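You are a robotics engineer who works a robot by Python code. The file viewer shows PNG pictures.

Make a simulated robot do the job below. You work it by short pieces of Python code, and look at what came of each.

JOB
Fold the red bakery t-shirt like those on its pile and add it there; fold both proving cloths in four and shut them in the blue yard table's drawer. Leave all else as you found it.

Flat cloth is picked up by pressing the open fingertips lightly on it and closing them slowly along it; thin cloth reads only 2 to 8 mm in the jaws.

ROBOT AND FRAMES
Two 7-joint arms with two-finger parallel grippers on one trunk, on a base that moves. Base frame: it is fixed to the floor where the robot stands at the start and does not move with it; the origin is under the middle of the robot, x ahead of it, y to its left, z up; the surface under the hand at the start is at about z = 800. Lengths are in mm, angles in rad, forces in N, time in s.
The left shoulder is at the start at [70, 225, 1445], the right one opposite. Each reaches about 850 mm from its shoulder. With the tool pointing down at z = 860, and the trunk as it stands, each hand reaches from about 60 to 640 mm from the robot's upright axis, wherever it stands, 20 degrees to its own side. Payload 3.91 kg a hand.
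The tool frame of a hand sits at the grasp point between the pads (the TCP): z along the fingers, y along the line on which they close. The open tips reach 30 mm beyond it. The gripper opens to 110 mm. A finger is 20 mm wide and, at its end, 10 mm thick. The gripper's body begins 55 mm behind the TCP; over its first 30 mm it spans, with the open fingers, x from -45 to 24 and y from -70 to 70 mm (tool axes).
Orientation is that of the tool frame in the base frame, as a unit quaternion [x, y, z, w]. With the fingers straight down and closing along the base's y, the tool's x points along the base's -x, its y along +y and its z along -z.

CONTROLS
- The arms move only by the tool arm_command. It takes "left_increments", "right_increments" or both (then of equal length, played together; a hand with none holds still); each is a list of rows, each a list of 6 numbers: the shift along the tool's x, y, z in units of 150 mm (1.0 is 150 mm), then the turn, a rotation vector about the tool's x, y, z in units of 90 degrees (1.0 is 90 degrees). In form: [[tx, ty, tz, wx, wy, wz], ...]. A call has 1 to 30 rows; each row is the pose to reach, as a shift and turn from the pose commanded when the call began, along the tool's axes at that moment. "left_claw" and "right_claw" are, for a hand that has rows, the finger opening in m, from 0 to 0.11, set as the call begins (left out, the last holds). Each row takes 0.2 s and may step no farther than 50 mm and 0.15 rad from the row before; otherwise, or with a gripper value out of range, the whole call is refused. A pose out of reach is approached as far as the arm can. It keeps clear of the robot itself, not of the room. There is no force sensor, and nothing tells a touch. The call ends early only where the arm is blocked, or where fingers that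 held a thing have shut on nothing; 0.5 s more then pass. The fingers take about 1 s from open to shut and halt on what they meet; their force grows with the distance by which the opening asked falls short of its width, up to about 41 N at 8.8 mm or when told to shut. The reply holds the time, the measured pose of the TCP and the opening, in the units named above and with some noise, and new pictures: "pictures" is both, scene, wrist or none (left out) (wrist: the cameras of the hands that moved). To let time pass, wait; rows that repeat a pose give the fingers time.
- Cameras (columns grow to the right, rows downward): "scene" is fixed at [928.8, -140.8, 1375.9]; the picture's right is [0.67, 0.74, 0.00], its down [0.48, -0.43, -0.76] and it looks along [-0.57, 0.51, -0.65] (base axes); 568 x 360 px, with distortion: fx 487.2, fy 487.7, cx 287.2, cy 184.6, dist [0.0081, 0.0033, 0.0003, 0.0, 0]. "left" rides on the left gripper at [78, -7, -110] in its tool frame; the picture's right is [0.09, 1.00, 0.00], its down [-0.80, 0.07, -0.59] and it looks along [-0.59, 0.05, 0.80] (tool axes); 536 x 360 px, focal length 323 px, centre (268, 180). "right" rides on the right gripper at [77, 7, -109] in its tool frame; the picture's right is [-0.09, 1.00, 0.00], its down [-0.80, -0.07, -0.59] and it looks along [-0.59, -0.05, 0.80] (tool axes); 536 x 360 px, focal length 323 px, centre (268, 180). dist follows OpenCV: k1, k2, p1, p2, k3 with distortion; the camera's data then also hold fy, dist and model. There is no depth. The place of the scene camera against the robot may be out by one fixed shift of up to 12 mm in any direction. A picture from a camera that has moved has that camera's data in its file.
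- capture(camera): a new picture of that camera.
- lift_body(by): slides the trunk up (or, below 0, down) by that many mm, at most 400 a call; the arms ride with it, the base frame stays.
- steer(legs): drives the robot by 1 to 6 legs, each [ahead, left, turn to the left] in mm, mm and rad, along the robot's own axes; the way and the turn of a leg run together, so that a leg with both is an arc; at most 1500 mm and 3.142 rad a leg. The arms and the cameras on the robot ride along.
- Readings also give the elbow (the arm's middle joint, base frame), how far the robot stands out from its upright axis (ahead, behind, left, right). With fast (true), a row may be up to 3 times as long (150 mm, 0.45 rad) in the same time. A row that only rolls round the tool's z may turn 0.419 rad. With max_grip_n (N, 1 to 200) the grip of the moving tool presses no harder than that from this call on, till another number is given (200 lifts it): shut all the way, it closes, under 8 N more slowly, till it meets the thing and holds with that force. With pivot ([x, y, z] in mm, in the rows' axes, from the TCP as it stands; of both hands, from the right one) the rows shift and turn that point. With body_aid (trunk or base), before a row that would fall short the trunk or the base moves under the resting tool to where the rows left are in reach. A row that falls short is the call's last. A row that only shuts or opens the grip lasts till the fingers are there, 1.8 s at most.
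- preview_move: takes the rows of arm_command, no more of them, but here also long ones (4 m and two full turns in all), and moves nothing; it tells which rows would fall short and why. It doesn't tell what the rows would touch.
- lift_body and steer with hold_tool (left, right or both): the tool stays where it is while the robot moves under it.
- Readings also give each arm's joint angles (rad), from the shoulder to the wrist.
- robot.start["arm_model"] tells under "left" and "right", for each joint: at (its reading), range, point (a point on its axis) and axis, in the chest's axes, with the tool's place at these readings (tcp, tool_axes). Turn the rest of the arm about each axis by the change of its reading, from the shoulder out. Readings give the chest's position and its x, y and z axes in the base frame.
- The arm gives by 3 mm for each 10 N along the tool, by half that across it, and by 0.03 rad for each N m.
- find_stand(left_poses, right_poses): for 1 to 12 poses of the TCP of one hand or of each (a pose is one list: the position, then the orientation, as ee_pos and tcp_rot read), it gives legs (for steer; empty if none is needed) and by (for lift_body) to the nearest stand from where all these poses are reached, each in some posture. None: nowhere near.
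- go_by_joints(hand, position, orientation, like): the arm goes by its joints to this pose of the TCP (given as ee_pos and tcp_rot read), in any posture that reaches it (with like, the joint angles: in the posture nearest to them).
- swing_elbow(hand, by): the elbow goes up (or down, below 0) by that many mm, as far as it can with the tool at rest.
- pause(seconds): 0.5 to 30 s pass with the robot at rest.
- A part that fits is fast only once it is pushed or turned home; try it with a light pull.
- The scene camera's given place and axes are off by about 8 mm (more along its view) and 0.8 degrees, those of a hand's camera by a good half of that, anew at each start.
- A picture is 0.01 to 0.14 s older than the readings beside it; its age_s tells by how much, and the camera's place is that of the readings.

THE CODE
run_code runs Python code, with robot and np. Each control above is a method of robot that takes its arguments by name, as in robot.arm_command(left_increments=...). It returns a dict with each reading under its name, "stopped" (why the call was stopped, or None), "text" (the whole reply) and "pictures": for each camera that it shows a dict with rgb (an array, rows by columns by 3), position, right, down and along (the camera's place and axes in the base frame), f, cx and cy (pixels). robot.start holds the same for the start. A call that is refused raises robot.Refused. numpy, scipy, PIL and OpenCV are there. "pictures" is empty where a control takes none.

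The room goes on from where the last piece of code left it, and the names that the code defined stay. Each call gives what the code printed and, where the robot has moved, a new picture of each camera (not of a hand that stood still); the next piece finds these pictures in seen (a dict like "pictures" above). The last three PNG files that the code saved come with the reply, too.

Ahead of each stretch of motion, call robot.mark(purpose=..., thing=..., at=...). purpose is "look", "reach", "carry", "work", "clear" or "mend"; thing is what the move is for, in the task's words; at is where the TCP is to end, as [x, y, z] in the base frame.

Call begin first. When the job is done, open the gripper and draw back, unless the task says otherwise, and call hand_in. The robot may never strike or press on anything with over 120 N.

Request:
begin()

```text
The code runs in /workdir/runs/start0.
time_s: 0.0
left_ee_pos: [420.0, 394.9, 969.3]
left_tcp_rot: [0.001, 1.0, -0.001, -0.001]
left_width: 109.9
left_joint angles: [0.017, 0.007, 0.452, 1.649, 0.005, -1.669, -0.459]
left_elbow: [93.0, 236.0, 1145.0]
right_ee_pos: [375.0, 18.4, 933.5]
right_tcp_rot: [0.0, 1.0, -0.001, 0.0]
right_width: 109.9
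right_joint angles: [0.019, -0.014, -0.681, 1.545, 0.021, -1.567, 0.658]
right_elbow: [91.0, -208.0, 1146.0]
trunk travel left (down, up): [-940.0, 0.0]
robot x, y, heading: [2.4, -0.8, 0.001]
stands out: [470.0, 260.0, 470.0, 290.0]
chest position: [3.9, 1.7, 1444.8]
chest axes: [[1.0, 0.0, -0.0027], [0.0, 1.0, -0.0012], [0.0027, 0.0012, 1.0]]
at 0 s; pictures: scene, right, left
```

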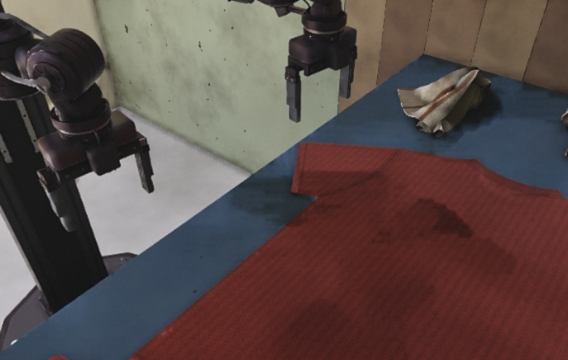

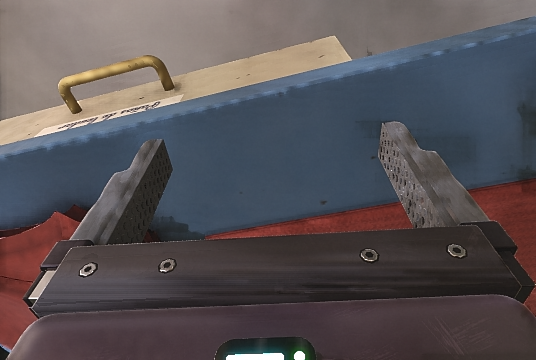

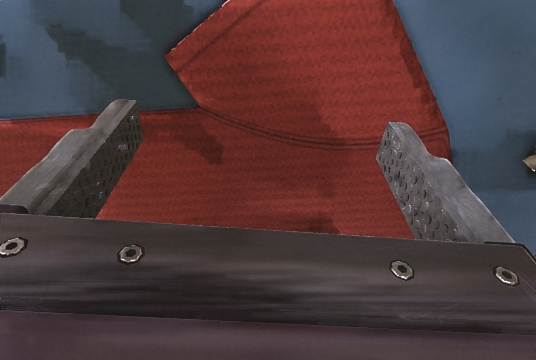

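```python
import numpy as np, cv2, time
from PIL import Image
s=robot.start
for k,v in s.items():
    if k not in('pictures','text'): print(k, v)
print(s['text'])
for c,p in s['pictures'].items():
    print(c,{k:v for k,v in p.items() if k!='rgb'})
def save(p,name,sc=2):
    im=Image.fromarray(p['rgb'] if isinstance(p,dict) else p)
    im=im.resize((int(im.width*sc),int(im.height*sc)),Image.LANCZOS); im.save(name)
save(s['pictures']['scene'],'scene.png',2.5)
print([m for m in dir(robot) if not m.startswith('_')])
```

```text
stopped None
time_s 0.0
left_ee_pos [420.0, 394.9, 969.3]
left_tcp_rot [0.001, 1.0, -0.001, -0.001]
left_width 109.9
left_joint angles [0.017, 0.007, 0.452, 1.649, 0.005, -1.669, -0.459]
left_elbow [93.0, 236.0, 1145.0]
right_ee_pos [375.0, 18.4, 933.5]
right_tcp_rot [0.0, 1.0, -0.001, 0.0]
right_width 109.9
right_joint angles [0.019, -0.014, -0.681, 1.545, 0.021, -1.567, 0.658]
right_elbow [91.0, -208.0, 1146.0]
trunk travel left (down, up) [-940.0, 0.0]
robot x, y, heading [2.4, -0.8, 0.001]
stands out [470.0, 260.0, 470.0, 290.0]
chest position [3.9, 1.7, 1444.8]
chest axes [[1.0, 0.0, -0.0027], [0.0, 1.0, -0.0012], [0.0027, 0.0012, 1.0]]
arm_model {'left': {'at': [0.01815, 0.0075, 0.45274, 1.65003, 0.00506, -1.66906, -0.45902], 'range': [[-1.15192, 2.96706], [-0.40143, 2.56563], [-2.56563, 2.56563], [0.03491, 2.51327], [-1.46608, 1.46608], [-2.00713, 2.00713], [-3.00197, 3.00197]], 'point': [[66.1, 153.3, 0.6], [66.1, 223.3, 0.6], [68.0, 224.1, -89.3], [90.3, 234.6, -298.8], [347.1, 359.6, -289.8], [414.0, 392.6, -282.1], [414.2, 392.6, -337.1]], 'axis': [[0.0, -1.0, -0.0012], [0.9998, 0.0, 0.0208], [-0.0208, -0.0087, 0.9997], [0.4375, -0.8992, 0.0013], [-0.0919, -0.0433, 0.9948], [0.442, -0.897, 0.0018], [-0.004, 0.0, 1.0]], 'slides': [False, False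, False, False, False, False, False], 'tcp': [414.8, 392.6, -472.1], 'tool_axes': [[-1.0, 0.0012, -0.004], [0.0012, 1.0, 0.0], [0.004, 0.0, -1.0]]}, 'right': {'at': [0.01972, -0.01466, -0.68085, 1.54374, 0.02182, -1.56661, 0.65886], 'range': [[-1.15192, 2.96706], [-0.40143, 2.56563], [-2.56563, 2.56563], [0.03491, 2.51327], [-1.46608, 1.46608], [-2.00713, 2.00713], [-3.00197, 3.00197]], 'point': [[66.1, -156.7, 0.2], [66.1, -226.7, 0.1], [68.1, -225.3, -89.9], [88.3, -209.4, -299.2], [309.8, -30.0, -319.2], [369.1, 15.9, -319.1], [369.4, 16.0, -374.1]], 'axis': [[0.0, -1.0, -0.0012], [-0.9998, 0.0, -0.0223], [0.0223, 0.0158, -0.9996], [0.6295, -0.777, 0.0017], [0.0013, -0.0012, -1.0], [0.6124, -0.7905, 0.0017], [0.0046, 0.0013, -1.0]], 'slides': [False, False, False, False, False, False, False], 'tcp': [370.0, 16.2, -509.1], 'tool_axes': [[-1.0, -0.0003, -0.0046], [-0.0003, 1.0, 0.0013], [0.0046, 0.0013, -1.0]]}}
time_s: 0.0
left_ee_pos: [420.0, 394.9, 969.3]
left_tcp_rot: [0.001, 1.0, -0.001, -0.001]
left_width: 109.9
left_joint angles: [0.017, 0.007, 0.452, 1.649, 0.005, -1.669, -0.459]
left_elbow: [93.0, 236.0, 1145.0]
right_ee_pos: [375.0, 18.4, 933.5]
right_tcp_rot: [0.0, 1.0, -0.001, 0.0]
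right_width: 109.9
right_joint angles: [0.019, -0.014, -0.681, 1.545, 0.021, -1.567, 0.658]
right_elbow: [91.0, -208.0, 1146.0]
trunk travel left (down, up): [-940.0, 0.0]
robot x, y, heading: [2.4, -0.8, 0.001]
stands out: [470.0, 260.0, 470.0, 290.0]
chest position: [3.9, 1.7, 1444.8]
chest axes: [[1.0, 0.0, -0.0027], [0.0, 1.0, -0.0012], [0.0027, 0.0012, 1.0]]
scene {'position': array([ 928.8, -140.8, 1375.9]), 'right': array([0.6698, 0.7426, 0.    ]), 'down': array([ 0.48  , -0.433 , -0.7629]), 'along': array([-0.5665,  0.511 , -0.6465]), 'f': 487.2, 'cx': 287.2, 'cy': 184.6, 'fy': 487.7, 'dist': array([0.0081, 0.0033, 0.0003, 0.    , 0.    ]), 'model': 'radial', 'age_s': 0.117}
right {'position': array([ 297.5,   25. , 1042.5]), 'right': array([ 8.740e-02,  9.961e-01, -1.000e-04]), 'down': array([ 0.8016, -0.0703,  0.5938]), 'along': array([ 0.5915, -0.0521, -0.8046]), 'f': 323.0, 'cx': 268.0, 'cy': 180.0, 'age_s': 0.103}
left {'position': array([ 342.5,  388.7, 1078.3]), 'right': array([-0.0868,  0.9962, -0.0015]), 'down': array([0.802 , 0.0707, 0.5932]), 'along': array([ 0.591 ,  0.0503, -0.8051]), 'f': 323.0, 'cx': 268.0, 'cy': 180.0, 'age_s': 0.119}
['Refused', 'start']
at 0 s; pictures: scene.png
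```

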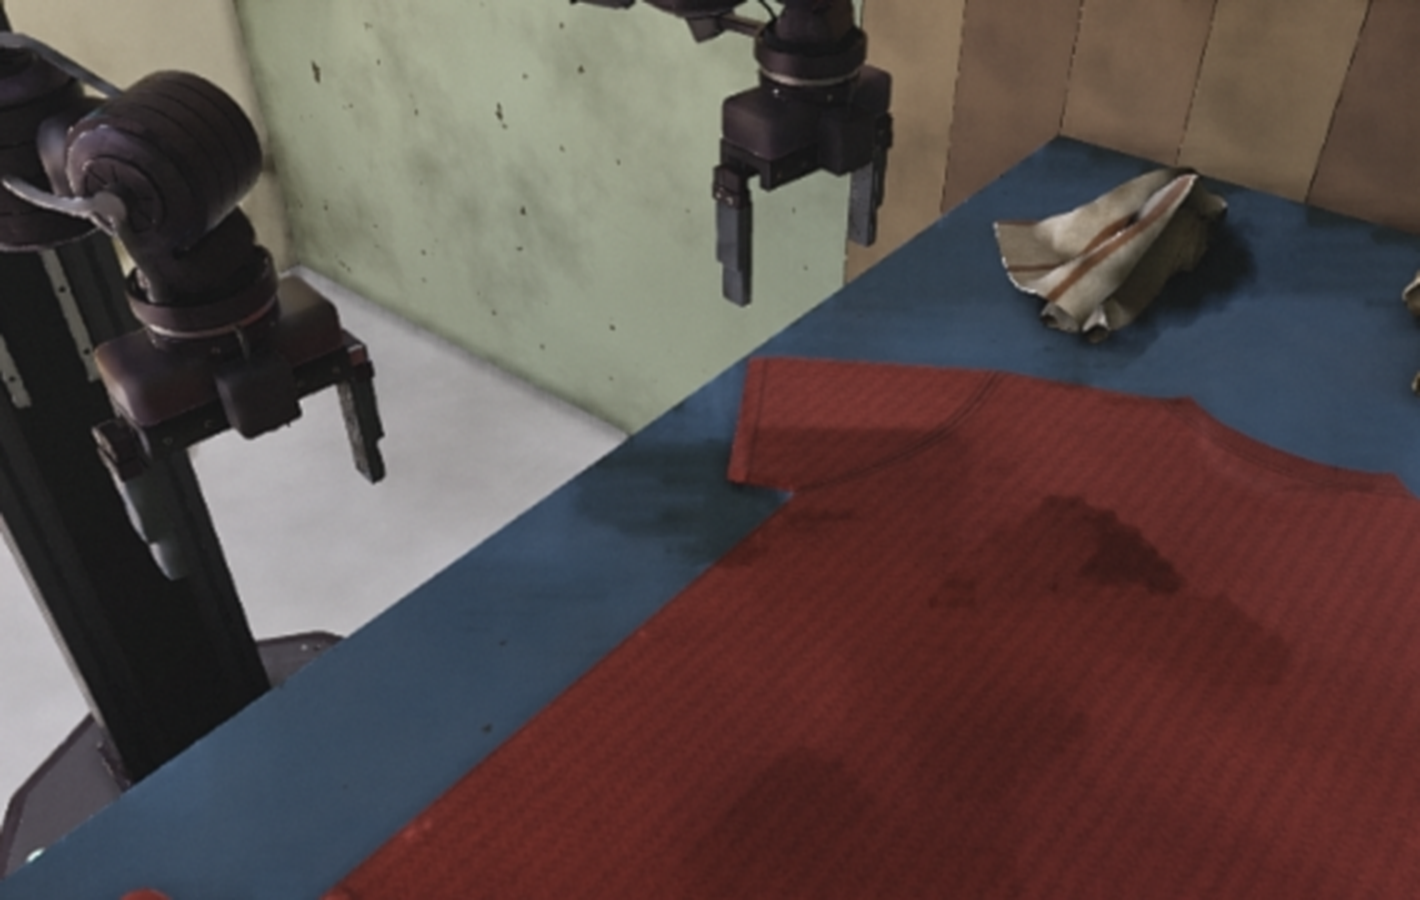

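```python
from scipy.spatial.transform import Rotation as Rot, Slerp
def ray(p,u,v):
    f=p['f'];fy=p.get('fy',f)
    x=(u-p['cx'])/f;y=(v-p['cy'])/fy
    if 'dist' in p:
        K=np.array([[f,0,p['cx']],[0,fy,p['cy']],[0,0,1]])
        x,y=cv2.undistortPoints(np.array([[[u,v]]],float),K,np.array(p['dist']))[0,0]
    d=np.array(p['along'])+x*np.array(p['right'])+y*np.array(p['down'])
    return d
def bp(p,u,v,z=800):
    d=ray(p,u,v);o=np.array(p['position']);return o+d*(z-o[2])/d[2]
def proj(p,P):
    P=np.atleast_2d(np.array(P,float))-p['position']
    X=P@p['right'];Y=P@p['down'];Z=P@p['along']
    x=X/Z;y=Y/Z
    if 'dist' in p:
        k1,k2,p1,p2,k3=p['dist'];r2=x*x+y*y;r2c=np.minimum(r2,2)
        g=1+k1*r2c+k2*r2c**2
        x,y=x*g+2*p1*x*y+p2*(r2+2*x*x),y*g+p1*(r2+2*y*y)+2*p2*x*y
    u=p['cx']+p['f']*x;v=p['cy']+p.get('fy',p['f'])*y
    u[Z<=1]=-1e4;v[Z<=1]=-1e4
    return np.stack([u,v],1)
def top(p,xr=(0,1100),yr=(-700,1100),z=800,res=1.5,grid=100,mask=False):
    # image: up = +x, left = +y
    xs=np.arange(xr[1],xr[0],-res);ys=np.arange(yr[1],yr[0],-res)
    Y,X=np.meshgrid(ys,xs)
    uv=proj(p,np.stack([X.ravel(),Y.ravel(),np.full(X.size,z)],1)).reshape(*X.shape,2).astype(np.float32)
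    im=cv2.remap(p['rgb'],uv[...,0],uv[...,1],cv2.INTER_CUBIC)
    if grid: im=gridon(im,xr,yr,res,grid)
    return im
def gridon(im,xr,yr,res,grid):
    im=im.copy();o=im.copy()
    for x in range(int(np.ceil(xr[0]/grid))*grid,int(xr[1])+1,grid):
        r=int(round((xr[1]-x)/res));cv2.line(o,(0,r),(im.shape[1],r),(255,255,255),1)
    for y in range(int(np.ceil(yr[0]/grid))*grid,int(yr[1])+1,grid):
        c=int(round((yr[1]-y)/res));cv2.line(o,(c,0),(c,im.shape[0]),(255,255,255),1)
    im=cv2.addWeighted(im,.78,o,.22,0)
    for x in range(int(np.ceil(xr[0]/grid))*grid,int(xr[1])+1,grid):
        r=int(round((xr[1]-x)/res));cv2.putText(im,'x%d'%x,(2,r-2),0,.4,(255,255,0),1)
    for y in range(int(np.ceil(yr[0]/grid))*grid,int(yr[1])+1,grid):
        c=int(round((yr[1]-y)/res));cv2.putText(im,'%d'%y,(c+2,12),0,.4,(0,255,255),1)
    return im
P0=s['pictures']
for c in P0: Image.fromarray(top(P0[c])).save('top_%s.png'%c)
```

```text
at 0 s; pictures: top_scene.png, top_right.png, top_left.png
```

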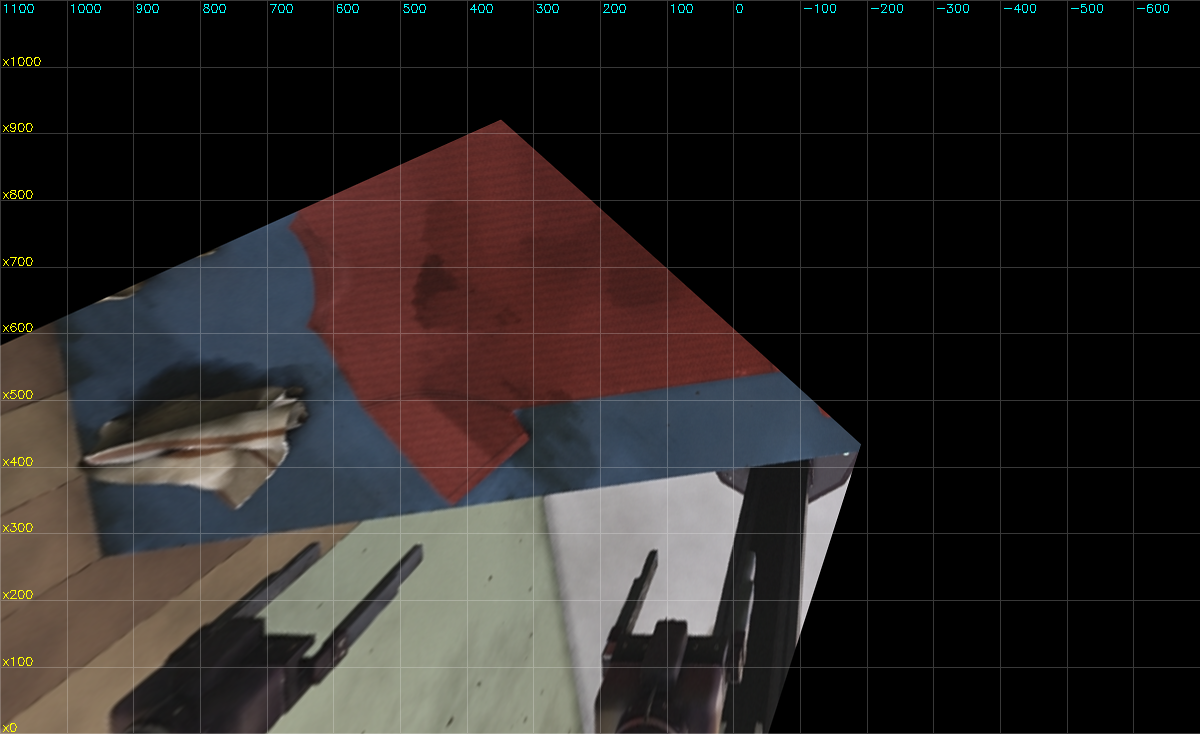

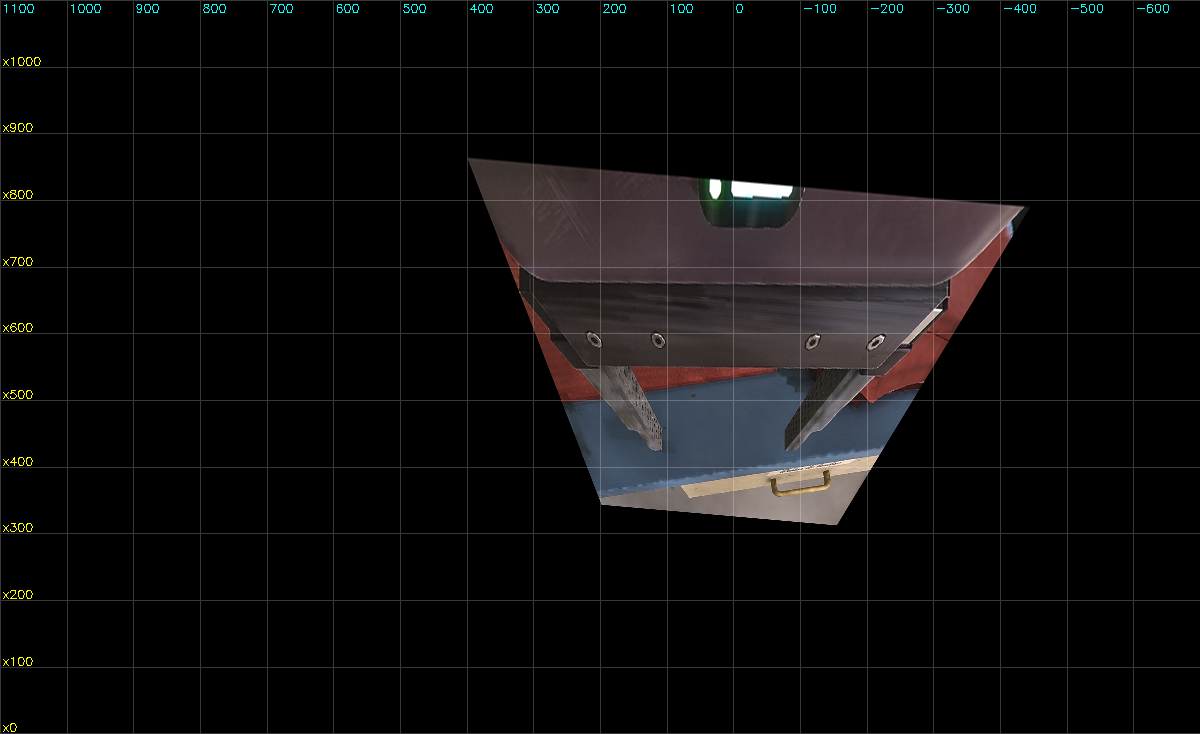

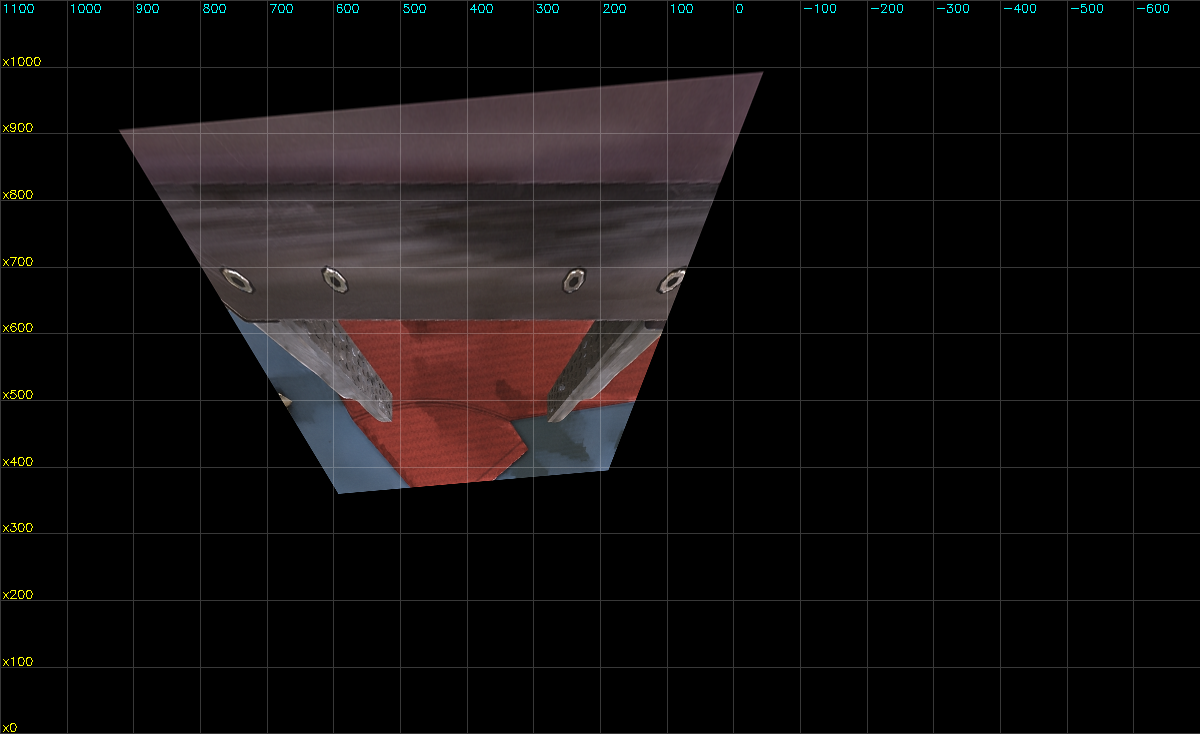

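```python
ST={'last':s}
CMD={}
def sync(r=None,hands=('left','right')):
    r=r or ST['last']
    for h in hands: CMD[h]=(np.array(r[h+'_ee_pos'],float),Rot.from_quat(r[h+'_tcp_rot']))
sync(s)
DOWN=Rot.from_quat([0,1,0,0])
def ori(yaw=0,pitch=0,roll=0):
    # degrees. yaw about base z; pitch>0: fingertips swing toward the yawed +x; roll>0: tips swing toward yawed +y
    return Rot.from_euler('z',yaw,degrees=True)*Rot.from_euler('y',-pitch,degrees=True)*Rot.from_euler('x',roll,degrees=True)*DOWN
def torows(h,poses):
    p0,R0=CMD[h];out=[]
    for p,R in poses:
        out.append([float(a) for a in np.r_[R0.inv().apply(np.array(p)-p0)/150,(R0.inv()*R).as_rotvec()/(np.pi/2)]])
    return out
def nseg(a,b,step,ang):
    return max(1,int(np.ceil(max(np.linalg.norm(np.array(b[0])-a[0])/step,(a[1].inv()*b[1]).magnitude()/ang))))
def lerp(a,b,t):
    return (np.array(a[0],float)*(1-t)+np.array(b[0],float)*t, a[1]*Rot.from_rotvec((a[1].inv()*b[1]).as_rotvec()*t))
def dense(way,step=40,ang=.13):
    # way: {hand:[(p,R),...]} equal length; step may be a list per segment
    hs=list(way);n=len(way[hs[0]]);out={h:[] for h in hs};prev={h:CMD[h] for h in hs}
    for i in range(n):
        st=step[i] if hasattr(step,'__len__') else step
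        k=max(nseg(prev[h],way[h][i],st,ang) for h in hs)
        for h in hs:
            out[h]+=[lerp(prev[h],way[h][i],(j+1)/k) for j in range(k)];prev[h]=(np.array(way[h][i][0],float),way[h][i][1])
    return out
def brief(r):
    print('t',r['time_s'],'stopped',r['stopped'])
    for h in('left','right'):
        print(' ',h,r[h+'_ee_pos'],'cmd',np.round(CMD[h][0],1),'w',r[h+'_width'],'dR %.3f'%(CMD[h][1].inv()*Rot.from_quat(r[h+'_tcp_rot'])).magnitude(),'q',r[h+'_joint angles'],'elb',r[h+'_elbow'])
    print('  base',r['robot x, y, heading'],'chest',r['chest position'])
def play(D,claw=None,quiet=False,**kw):
    hs=list(D);n=len(D[hs[0]]);i=0;claw=claw or {}
    while i<n:
        a=dict(kw)
        for h in hs:
            a[h+'_increments']=torows(h,D[h][i:i+30])
            if h in claw and i==0:a[h+'_claw']=claw[h]
        r=robot.arm_command(**a);ST['last']=r
        for h in hs:CMD[h]=D[h][min(i+30,n)-1]
        i+=30
        far=[h for h in hs if np.linalg.norm(CMD[h][0]-r[h+'_ee_pos'])>12]
        if r['stopped'] or far:
            print('!!',r['text']);sync(r,hs);r['bad']=True;return r
    if not quiet:brief(r)
    return r
def go(left=None,right=None,step=40,ang=.13,claw=None,**kw):
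    way={h:w for h,w in(('left',left),('right',right)) if w}
    return play(dense(way,step,ang),claw,**kw)
def prev(left=None,right=None):
    a={h+'_increments':torows(h,w) for h,w in(('left',left),('right',right)) if w}
    r=robot.preview_move(**a);print(r['text']);return r
prev(left=[([430,560,1280],ori(8,0))],right=[([450,-250,1280],ori(8,0))]);
prev(left=[([430,560,1350],ori(8,5))],right=[([450,-250,1350],ori(8,5))]);
```

```text
left hand would fall short: row 1 (row 1: the arm would meet the robot's body; short by 224.0 mm and 0.105 rad; another posture of the arm reaches the last pose; with body_aid the robot looks for a place from which the rows are in reach)
right hand would fall short: row 1 (row 1: the arm would meet the robot's body; short by 297.0 mm and 0.087 rad; another posture of the arm reaches the last pose; with body_aid the robot looks for a place from which the rows are in reach)
left hand would fall short: row 1 (row 1: the arm would meet the robot's body; short by 282.0 mm and 0.105 rad; another posture of the arm reaches the last pose; with body_aid the robot looks for a place from which the rows are in reach)
right hand would fall short: row 1 (row 1: the arm would meet the robot's body; short by 342.0 mm and 0.105 rad; another posture of the arm reaches the last pose; with body_aid the robot looks for a place from which the rows are in reach)
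at 0 s; pictures: scene
```

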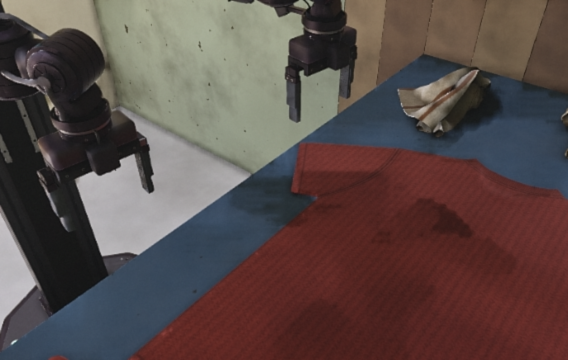

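```python
def prevd(left=None,right=None,step=40,ang=.13):
    way={h:w for h,w in(('left',left),('right',right)) if w}
    D=dense(way,step,ang);n=len(next(iter(D.values())))
    if n>30:
        idx=np.unique(np.round(np.linspace(0,n-1,30)).astype(int));D={h:[D[h][i] for i in idx] for h in D}
    print(n,'rows:',end=' ');return prev(**D)
for x,z,pt in[(450,1150,0),(520,1200,0),(550,1280,0),(480,1200,15),(480,1280,15),(480,1280,25),(520,1350,25),(400,1200,20)]:
    print(x,z,pt);prevd(left=[([x,500,z],ori(8,pt))],right=[([x,-250,z],ori(8,pt))])
```

```text
450 1150 0
9 rows: left hand would fall short: row 6, 7, 8, 9 (row 6: the arm would meet the robot's body; short by 9.0 mm and 0.0 rad; another posture of the arm reaches the last pose; with body_aid the robot looks for a place from which the rows are in reach)
right hand would fall short: row 5, 6, 7, 8, 9 (row 5: the arm would meet the robot's body; short by 39.0 mm and 0.017 rad; another posture of the arm reaches the last pose; with body_aid the robot looks for a place from which the rows are in reach)
520 1200 0
11 rows: left hand would fall short: row 6, 7, 8, 9, 10, 11 (row 6: the arm would meet the robot's body; short by 11.0 mm and 0.0 rad; another posture of the arm reaches the last pose; with body_aid the robot looks for a place from which the rows are in reach)
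right hand would fall short: row 5, 6, 7, 8, 9, 10, 11 (row 5: the arm would meet the robot's body; short by 25.0 mm and 0.0 rad; another posture of the arm reaches the last pose; with body_aid the robot looks for a place from which the rows are in reach)
550 1280 0
12 rows: left hand would fall short: row 5, 6, 7, 8, 9, 10, 11, 12 (row 5: the arm would meet the robot's body; short by 29.0 mm and 0.017 rad; another posture of the arm reaches the last pose; with body_aid the robot looks for a place from which the rows are in reach)
right hand would fall short: row 5, 6, 7, 8, 9, 10, 11, 12 (row 5: the arm would meet the robot's body; short by 39.0 mm and 0.017 rad; another posture of the arm reaches the last pose; with body_aid the robot looks for a place from which the rows are in reach)
480 1200 15
10 rows: left hand would fall short: row 10 (row 10: the arm would meet the robot's body; short by 16.0 mm and 0.017 rad; another posture of the arm reaches the last pose; with body_aid the robot looks for a place from which the rows are in reach)
right hand would fall short: row 5, 6, 7, 8, 9, 10 (row 5: the arm would meet the robot's body; short by 10.0 mm and 0.0 rad; another posture of the arm reaches the last pose; with body_aid the robot looks for a place from which the rows are in reach)
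480 1280 15
12 rows: left hand would fall short: row 6, 7, 8, 9, 10, 11, 12 (row 6: the arm would meet the robot's body; short by 7.0 mm and 0.0 rad; another posture of the arm reaches the last pose; with body_aid the robot looks for a place from which the rows are in reach)
right hand would fall short: row 5, 6, 7, 8, 9, 10, 11, 12 (row 5: the arm would meet the robot's body; short by 8.0 mm and 0.0 rad; another posture of the arm reaches the last pose; with body_aid the robot looks for a place from which the rows are in reach)
480 1280 25
12 rows: left hand would fall short: row 10, 11, 12 (row 10: the arm would meet the robot's body; short by 23.0 mm and 0.035 rad; another posture of the arm reaches the last pose; with body_aid the robot looks for a place from which the rows are in reach)
right hand would fall short: row 6, 7, 8, 9, 10, 11, 12 (row 6: the arm would meet the robot's body; short by 19.0 mm and 0.017 rad; another posture of the arm reaches the last pose; with body_aid the robot looks for a place from which the rows are in reach)
520 1350 25
13 rows: left hand would fall short: row 7, 8, 9, 10, 11, 12, 13 (row 7: the arm would meet the robot's body; short by 30.0 mm and 0.035 rad; another posture of the arm reaches the last pose; with body_aid the robot looks for a place from which the rows are in reach)
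right hand would fall short: row 6, 7, 8, 9, 10, 11, 12, 13 (row 6: the arm would meet the robot's body; short by 30.0 mm and 0.035 rad; another posture of the arm reaches the last pose; with body_aid the robot looks for a place from which the rows are in reach)
400 1200 20
10 rows: right hand would fall short: row 6, 7, 8, 9, 10 (row 6: the arm would meet the robot's body; short by 19.0 mm and 0.017 rad; another posture of the arm reaches the last pose; with body_aid the robot looks for a place from which the rows are in reach)
at 0 s; pictures: scene
```

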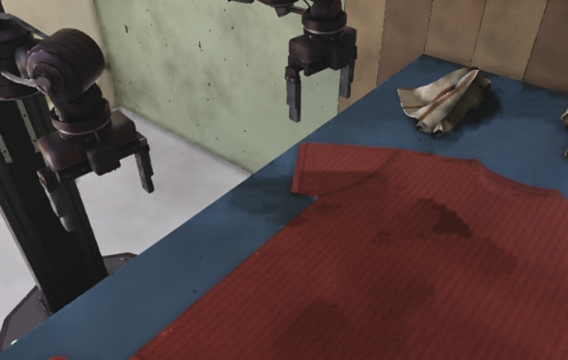

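```python
AM=s['arm_model']
def fk(h,q):
    m=AM[h];R=np.eye(3);t=np.zeros(3);pts=[]
    for i in range(7):
        a=np.array(m['axis'][i]);a=a/np.linalg.norm(a);c=np.array(m['point'][i])
        pts.append(R@c+t)
        Ri=Rot.from_rotvec(a*(q[i]-m['at'][i])).as_matrix()
        t=R@(c-Ri@c)+t;R=R@Ri
    return R@np.array(m['tcp'])+t,R@np.array(m['tool_axes']).T,np.array(pts)
def spin(R,deg): return R*Rot.from_euler('z',deg,degrees=True)
def curve(h,p1,yaw,pitch,sp,n=4,y0=0,pt0=0,sp0=0):
    p0=CMD[h][0]
    return [(p0+(np.array(p1)-p0)*t,spin(ori(y0+(yaw-y0)*t,pt0+(pitch-pt0)*t),sp0+(sp-sp0)*t)) for t in np.linspace(0,1,n+1)[1:]]
for sp in(180,-180):
  for x,z,pt in[(520,1300,45),(550,1400,50)]:
    print(sp,x,z,pt);prevd(left=curve('left',[x,520,z],8,pt,sp),right=curve('right',[x,-80,z],0,pt,sp))
```

```text
180 520 1300 45
28 rows: right hand would fall short: row 28 (row 28: the arm would meet the robot's body; short by 11.0 mm and 4.852 rad; another posture of the arm reaches the last pose; with body_aid the robot looks for a place from which the rows are in reach)
180 550 1400 50
28 rows: right hand would fall short: row 28 (row 28: the arm would meet the robot's body; short by 15.0 mm and 5.184 rad; another posture of the arm reaches the last pose; with body_aid the robot looks for a place from which the rows are in reach)
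-180 520 1300 45
28 rows: left hand would fall short: row 4, 5, 6, 7, 8, 9, 10, 11, 12, 13, 14, 15, 16, 17, 18, 19, 20, 21, 22, 23, 24, 25, 26, 27, 28 (row 4: the arm would meet the robot's body; short by 7.0 mm and 0.052 rad; another posture of the arm reaches the last pose; with body_aid the robot looks for a place from which the rows are in reach)
right hand would fall short: row 8, 9, 10, 11, 12, 13, 14, 15, 16, 17, 18, 19, 20, 21, 22, 23, 24, 25, 26, 27, 28 (row 8: the arm would meet the robot's body; short by 7.0 mm and 0.052 rad; another posture of the arm reaches the last pose; with body_aid the robot looks for a place from which the rows are in reach)
-180 550 1400 50
28 rows: left hand would fall short: row 4, 5, 6, 7, 8, 9, 10, 11, 12, 13, 14, 15, 16, 17, 18, 19, 20, 21, 22, 23, 24, 25, 26, 27 (row 4: the arm would meet the robot's body; short by 17.0 mm and 0.122 rad; another posture of the arm reaches the last pose; with body_aid the robot looks for a place from which the rows are in reach)
right hand would fall short: row 7, 8, 9, 10, 11, 12, 13, 14, 15, 16, 17, 18, 19, 20, 21, 22, 23, 24, 25, 26, 27, 28 (row 7: the arm would meet the robot's body; short by 9.0 mm and 0.052 rad; another posture of the arm reaches the last pose; with body_aid the robot looks for a place from which the rows are in reach)
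at 0 s; pictures: scene
```

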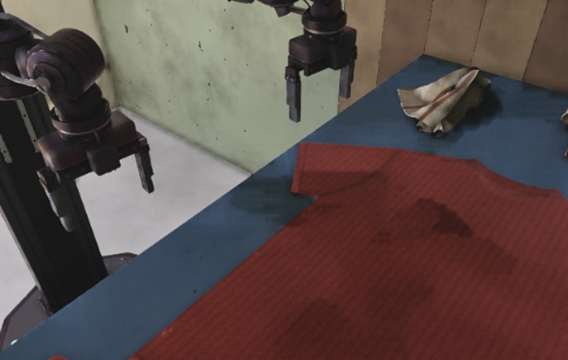

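```python
def O(yaw,pitch,sp=0,roll=0): return spin(ori(yaw,pitch,roll),sp)
L=[([430,410,1060],O(2,25,20)),([450,440,1200],O(6,42,100)),([480,470,1380],O(10,50,180))]
R=[([395,-20,1030],O(0,25,-20)),([420,-70,1190],O(-3,42,-100)),([450,-120,1380],O(-5,48,-180))]
prevd(left=L,right=R,ang=.145)
```

```text
24 rows: left hand would fall short: row 14, 15, 16, 17, 18, 19, 20, 21, 22, 23, 24 (row 14: the arm would meet the robot's body; short by 11.0 mm and 0.105 rad; another posture of the arm reaches the last pose; with body_aid the robot looks for a place from which the rows are in reach)
right hand would fall short: row 10, 11, 12, 13, 14, 15, 16, 17, 18, 19, 20, 21, 22, 23, 24 (row 10: the arm would meet the robot's body; short by 13.0 mm and 0.105 rad; another posture of the arm reaches the last pose; with body_aid the robot looks for a place from which the rows are in reach)
at 0 s; pictures: scene
```

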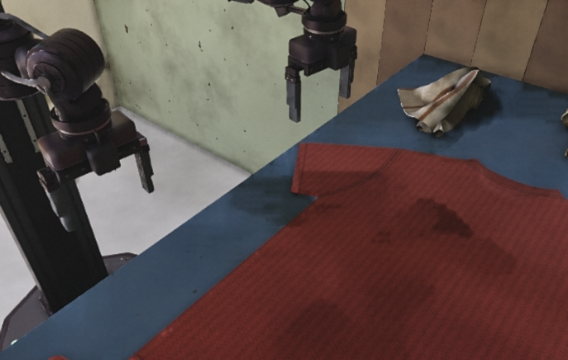

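```python
def chest(r=None):
    r=r or ST['last'];return np.array(r['chest position']),np.array(r['chest axes']).T
def ik(h,p,R,q0,ch=None,it=40):
    c,C=ch or chest();pl=C.T@(np.array(p)-c);Rl=C.T@R.as_matrix();q=np.array(q0,float);rg=np.array(AM[h]['range'])
    def err(q):
        a,B,_=fk(h,q);return np.r_[(pl-a)/300,Rot.from_matrix(Rl@B.T).as_rotvec()]
    for k in range(it):
        e=err(q)
        if np.linalg.norm(e)<1e-3:break
        J=np.stack([(e-err(q+1e-4*np.eye(7)[i]))/1e-4 for i in range(7)],1)
        dq=J.T@np.linalg.solve(J@J.T+1e-3*np.eye(6),e)
        lim=((q+dq<rg[:,0])|(q+dq>rg[:,1]))
        if lim.any():
            J[:,lim]*=0.01;dq=J.T@np.linalg.solve(J@J.T+1e-3*np.eye(6),e)
        dq*=min(1,.3/np.abs(dq).max());q=np.clip(q+dq,rg[:,0],rg[:,1])
    return q,np.linalg.norm(err(q))
def simq(h,way,ang=.145,every=2):
    q=ST['last'][h+'_joint angles']
    for i,(p,R_) in enumerate(dense({h:way},40,ang)[h]):
        q,e=ik(h,p,R_,q)
        if i%every==every-1:print(h,i+1,np.round(p),np.round(q,2),round(e,3))
simq('left',L);simq('right',R)
```

```text
left 2 [ 425.  402. 1015.] [ 0.01 -0.12  0.59  1.84 -0.1  -1.58 -0.66] 0.0
left 4 [ 430.  410. 1060.] [ 0.13 -0.33  0.84  1.99 -0.24 -1.52 -0.96] 0.001
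left 6 [ 434.  416. 1088.] [ 0.15 -0.33  0.86  2.04 -0.36 -1.53 -1.13] 0.0
left 8 [ 438.  422. 1116.] [ 0.21 -0.35  0.92  2.09 -0.49 -1.54 -1.33] 0.0
left 10 [ 442.  428. 1144.] [ 0.32 -0.39  1.02  2.13 -0.61 -1.56 -1.58] 0.0
left 12 [ 446.  434. 1172.] [ 0.34 -0.4   0.94  2.18 -0.19 -1.59 -2.21] 0.001
left 14 [ 450.  440. 1200.] [ 0.43 -0.4   0.97  2.2  -0.06 -1.64 -2.62] 0.0
left 16 [ 456.  446. 1236.] [ 0.47 -0.34  0.94  2.21 -0.15 -1.7  -2.76] 0.0
left 18 [ 462.  452. 1272.] [ 0.53 -0.29  0.92  2.22 -0.24 -1.76 -2.93] 0.0
left 20 [ 468.  458. 1308.] [ 0.77 -0.31  1.1   2.19 -0.68 -1.84 -2.96] 0.0
left 22 [ 474.  464. 1344.] [ 1.15 -0.32  1.35  2.12 -1.2  -2.   -3.  ] 0.0
left 24 [ 480.  470. 1380.] [ 1.2  -0.28  1.31  2.05 -1.4  -2.01 -3.  ] 0.096
right 2 [385.  -1. 982.] [ 0.07  0.19 -0.83  1.77  0.   -1.55  0.67] 0.0
right 4 [ 395.  -20. 1030.] [ 0.18  0.41 -0.99  1.97 -0.01 -1.49  0.7 ] 0.0
right 6 [ 400.  -30. 1062.] [ 0.23  0.44 -0.99  2.04 -0.13 -1.58  0.56] 0.0
right 8 [ 405.  -40. 1094.] [ 0.26  0.46 -0.96  2.12 -0.24 -1.64  0.38] 0.0
right 10 [ 410.  -50. 1126.] [ 0.27  0.47 -0.9   2.19 -0.35 -1.68  0.17] 0.0
right 12 [ 415.  -60. 1158.] [ 0.25  0.47 -0.82  2.26 -0.44 -1.7  -0.09] 0.0
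right 14 [ 420.  -70. 1190.] [ 0.21  0.45 -0.7   2.33 -0.51 -1.7  -0.38] 0.0
right 16 [ 426.  -80. 1228.] [ 0.17  0.31 -0.57  2.38 -0.56 -1.8  -0.79] 0.0
right 18 [ 432.  -90. 1266.] [ 0.18  0.18 -0.47  2.41 -0.6  -1.89 -1.19] 0.0
right 20 [ 438. -100. 1304.] [ 0.23  0.05 -0.4   2.42 -0.62 -1.98 -1.58] 0.0
right 22 [ 444. -110. 1342.] [ 0.46  0.32 -0.58  2.44  0.   -2.01 -2.16] 0.008
right 24 [ 450. -120. 1380.] [ 0.51  0.35 -0.54  2.45  0.14 -2.01 -2.58] 0.058
at 0 s; pictures: none, as the robot has not moved
```

```python
L=[([410,480,1085],O(8,10)),([400,540,1200],O(12,21))]
R=[([400,-150,1060],O(0,12)),([420,-260,1190],O(4,21))]
prevd(left=L,right=R)
robot.mark(purpose='look',thing='t-shirt pile and proving cloths',at=[420,-260,1190])
r=go(left=L[:1],right=R[:1],pictures='wrist');A1=r['pictures']
```

```text
11 rows: right hand would fall short: row 7, 8, 9, 10, 11 (row 7: the arm would meet the robot's body; short by 23.0 mm and 0.017 rad; another posture of the arm reaches the last pose; with body_aid the robot looks for a place from which the rows are in reach)
t 2.5 stopped None
  left [408.8, 479.2, 1085.9] cmd [ 410.  480. 1085.] w 109.9 dR 0.005 q [0.148, 0.0, 0.737, 1.869, 0.005, -1.829, -0.606] elb [129.0, 238.0, 1150.0]
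  right [399.1, -151.2, 1060.9] cmd [ 400. -150. 1060.] w 109.9 dR 0.005 q [-0.215, 0.113, -0.255, 2.142, -0.051, -1.702, 0.326] elb [25.0, -254.0, 1149.0]
  base [2.4, -0.8, 0.001] chest [3.4, 1.2, 1444.8]
at 2 s; pictures: scene, right, left
```

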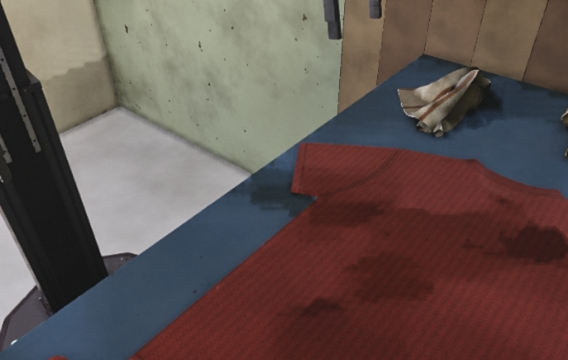

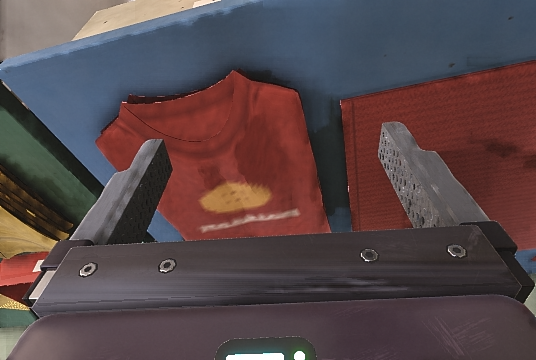

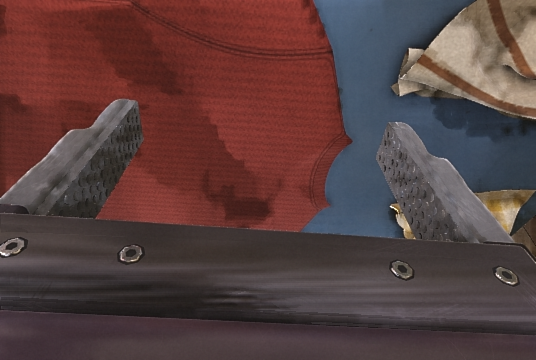

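```python
for cand in [([400,-190,1150],O(4,22)),([370,-190,1160],O(4,25)),([380,-190,1180],O(4,28))]:
    prevd(right=[cand])
```

```text
3 rows: right hand would fall short: row 2, 3 (row 2: the arm would meet the robot's body; short by 22.0 mm and 0.035 rad; another posture of the arm reaches the last pose; with body_aid the robot looks for a place from which the rows are in reach)
3 rows: right hand would fall short: row 2, 3 (row 2: the arm would meet the robot's body; short by 12.0 mm and 0.035 rad; another posture of the arm reaches the last pose; with body_aid the robot looks for a place from which the rows are in reach)
4 rows: right hand would fall short: row 3, 4 (row 3: the arm would meet the robot's body; short by 21.0 mm and 0.052 rad; another posture of the arm reaches the last pose; with body_aid the robot looks for a place from which the rows are in reach)
at 2 s; pictures: scene
```

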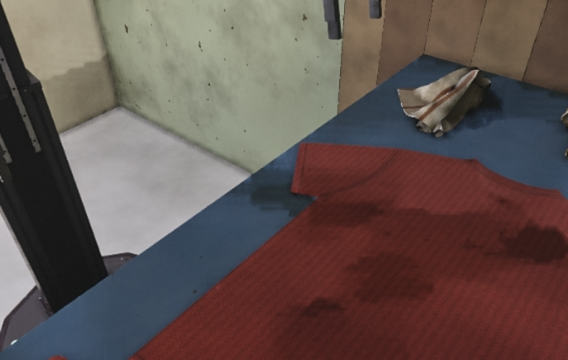

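```python
for cand in [([520,-170,1150],O(4,22)),([560,-150,1170],O(0,22)),([480,-170,1160],O(0,27)),([500,-150,1180],O(-15,24))]:
    prevd(right=[cand])
```

```text
4 rows: right hand would fall short: row 3, 4 (row 3: the arm would meet the robot's body; short by 37.0 mm and 0.052 rad; another posture of the arm reaches the last pose; with body_aid the robot looks for a place from which the rows are in reach)
5 rows: every row is in reach
4 rows: every row is in reach
4 rows: every row is in reach
at 2 s; pictures: scene
```

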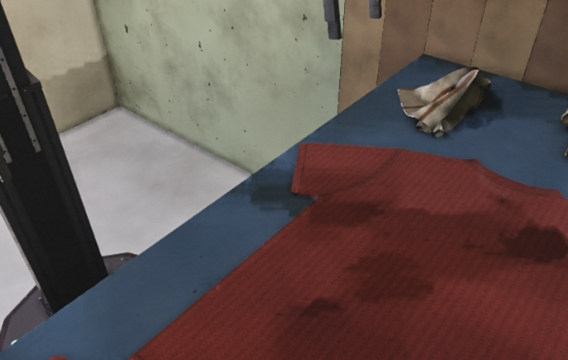

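```python
robot.mark(purpose='look',thing='t-shirt pile and proving cloths',at=[500,-150,1180])
r=go(left=L[1:],right=[([500,-150,1180],O(-15,24))],pictures='both');A2=r['pictures']
# masks of the gripper in the hand pictures (open)
MASK={}
m=np.ones((360,536),np.uint8)
cv2.fillPoly(m,[np.array([(0,300),(20,295),(40,250),(65,236),(112,170),(140,136),(166,135),(176,170),(146,238),(410,222),(375,158),(380,119),(404,119),(444,152),(490,218),(536,260),(536,360),(0,360)])],0);MASK['right']=m
m=np.ones((360,536),np.uint8)
cv2.fillPoly(m,[np.array([(0,192),(62,128),(86,122),(110,96),(138,96),(146,135),(100,215),(402,235),(373,157),(386,119),(410,120),(452,158),(512,240),(536,245),(536,360),(0,360)])],0);MASK['left']=m
def mosaic(lst,xr=(250,1250),yr=(-600,1200),z=800,res=1.5,grid=100):
    out=None
    for c,p in lst:
        im=top(p,xr,yr,z,res,0)
        mk=MASK.get(c,np.ones(p['rgb'].shape[:2],np.uint8))
        q=dict(p);q['rgb']=mk*255;mm=top(q,xr,yr,z,res,0)>250
        if out is None:out=np.zeros_like(im)
        out[mm]=im[mm]
    return gridon(out,xr,yr,res,grid) if grid else out
Image.fromarray(mosaic([('scene',A2['scene']),('left',A2['left']),('right',A2['right']),('left',A1['left']),('right',A1['right'])],res=1.25)).save('mos.png')
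```

```text
t 4.4 stopped None
  left [398.7, 539.2, 1200.6] cmd [ 400.  540. 1200.] w 109.9 dR 0.006 q [0.344, 0.099, 0.892, 1.974, 0.065, -1.984, -0.757] elb [182.0, 270.0, 1170.0]
  right [499.5, -151.2, 1180.1] cmd [ 500. -150. 1180.] w 109.9 dR 0.007 q [0.213, 0.175, -0.351, 2.075, 0.01, -1.868, 0.609] elb [151.0, -270.0, 1159.0]
  base [2.4, -0.8, 0.001] chest [4.6, 1.6, 1444.8]
at 4 s; pictures: scene, right, left, mos.png
```

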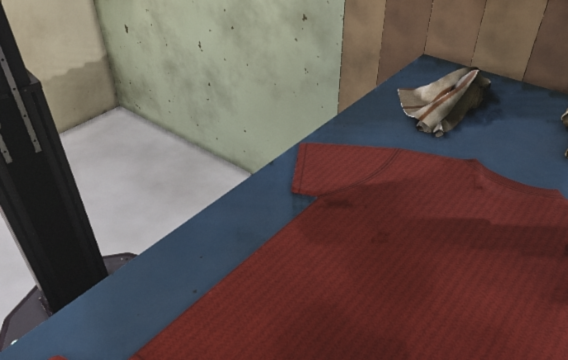

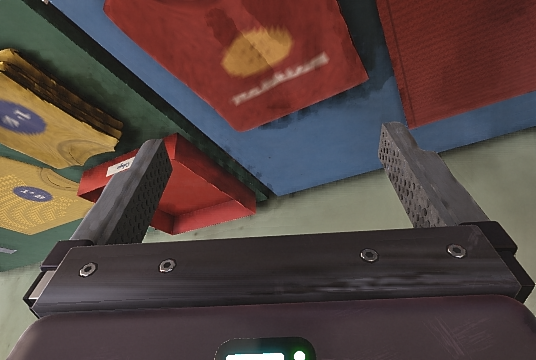

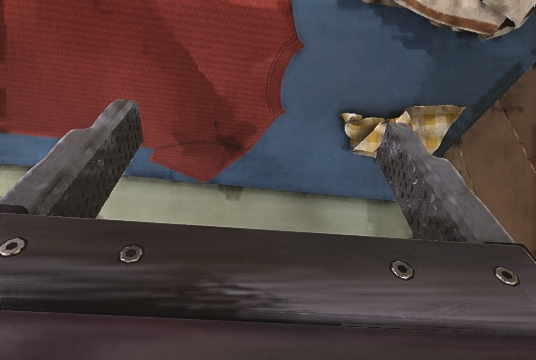

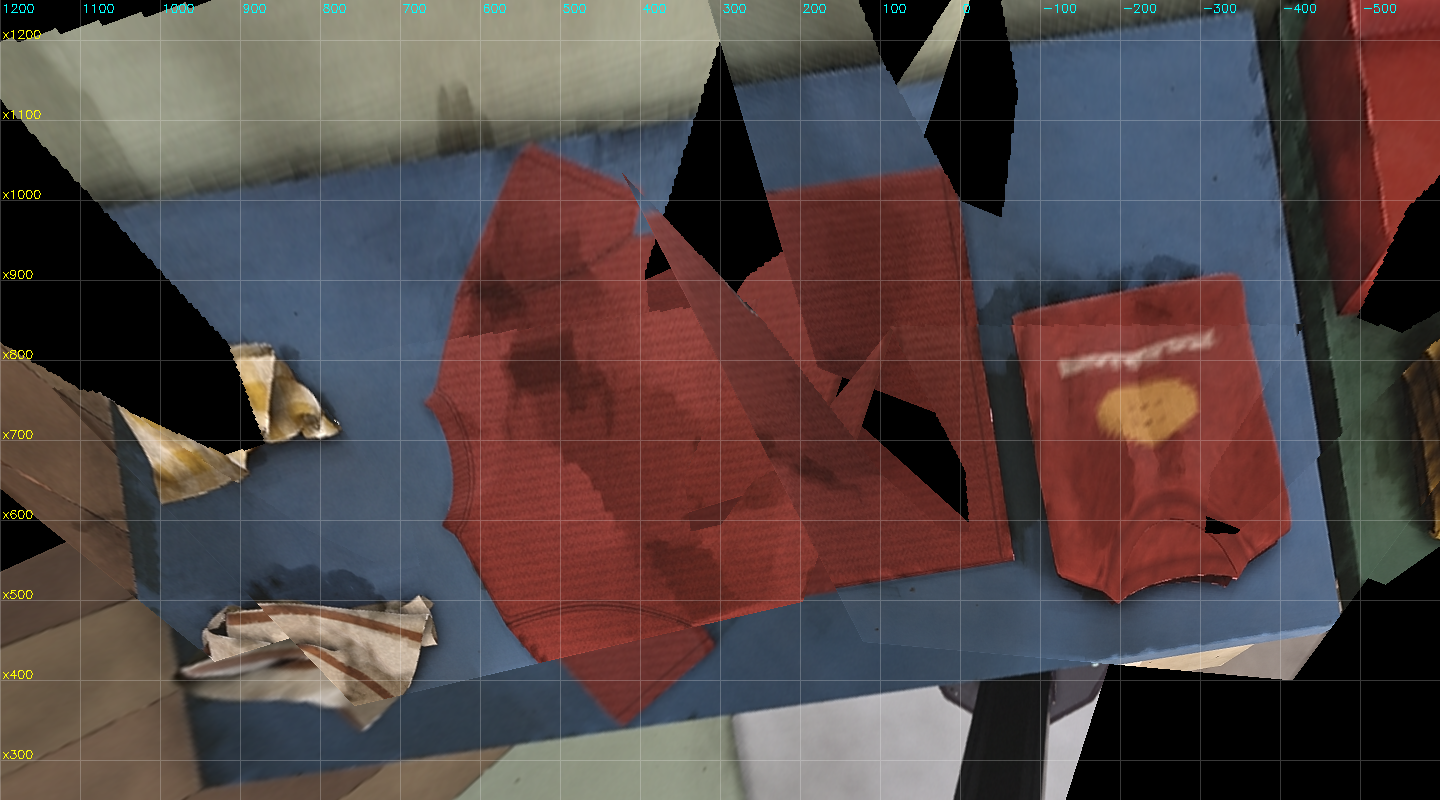

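```python
def zoom(p,box,sc,name,gam=1.0,tick=20):
    im=(p['rgb'] if isinstance(p,dict) else p);x0,y0,x1,y1=box
    c=im[y0:y1,x0:x1]
    c=(255*(c/255.)**gam).astype(np.uint8)
    c=cv2.resize(c,None,fx=sc,fy=sc,interpolation=cv2.INTER_CUBIC)
    if tick:
        for x in range(-(-x0//tick)*tick,x1,tick):
            X=int((x-x0+.5)*sc);cv2.line(c,(X,0),(X,6),(0,255,255),1);cv2.putText(c,str(x),(X-10,18),0,.38,(0,255,255),1)
            for y in range(-(-y0//tick)*tick,y1,tick): cv2.circle(c,(X,int((y-y0+.5)*sc)),1,(0,255,255),-1)
        for y in range(-(-y0//tick)*tick,y1,tick):
            Y=int((y-y0+.5)*sc);cv2.line(c,(0,Y),(6,Y),(0,255,255),1);cv2.putText(c,str(y),(8,Y+4),0,.38,(0,255,255),1)
    Image.fromarray(c).save(name)
zoom(A1['right'],(70,40,370,250),4.5,'a.png',.7)
zoom(A2['right'],(0,0,440,270),3.2,'b.png',.7)
zoom(P0['right'],(0,10,400,300),3.2,'c.png',.8)
```

```text
at 4 s; pictures: a.png, b.png, c.png
```

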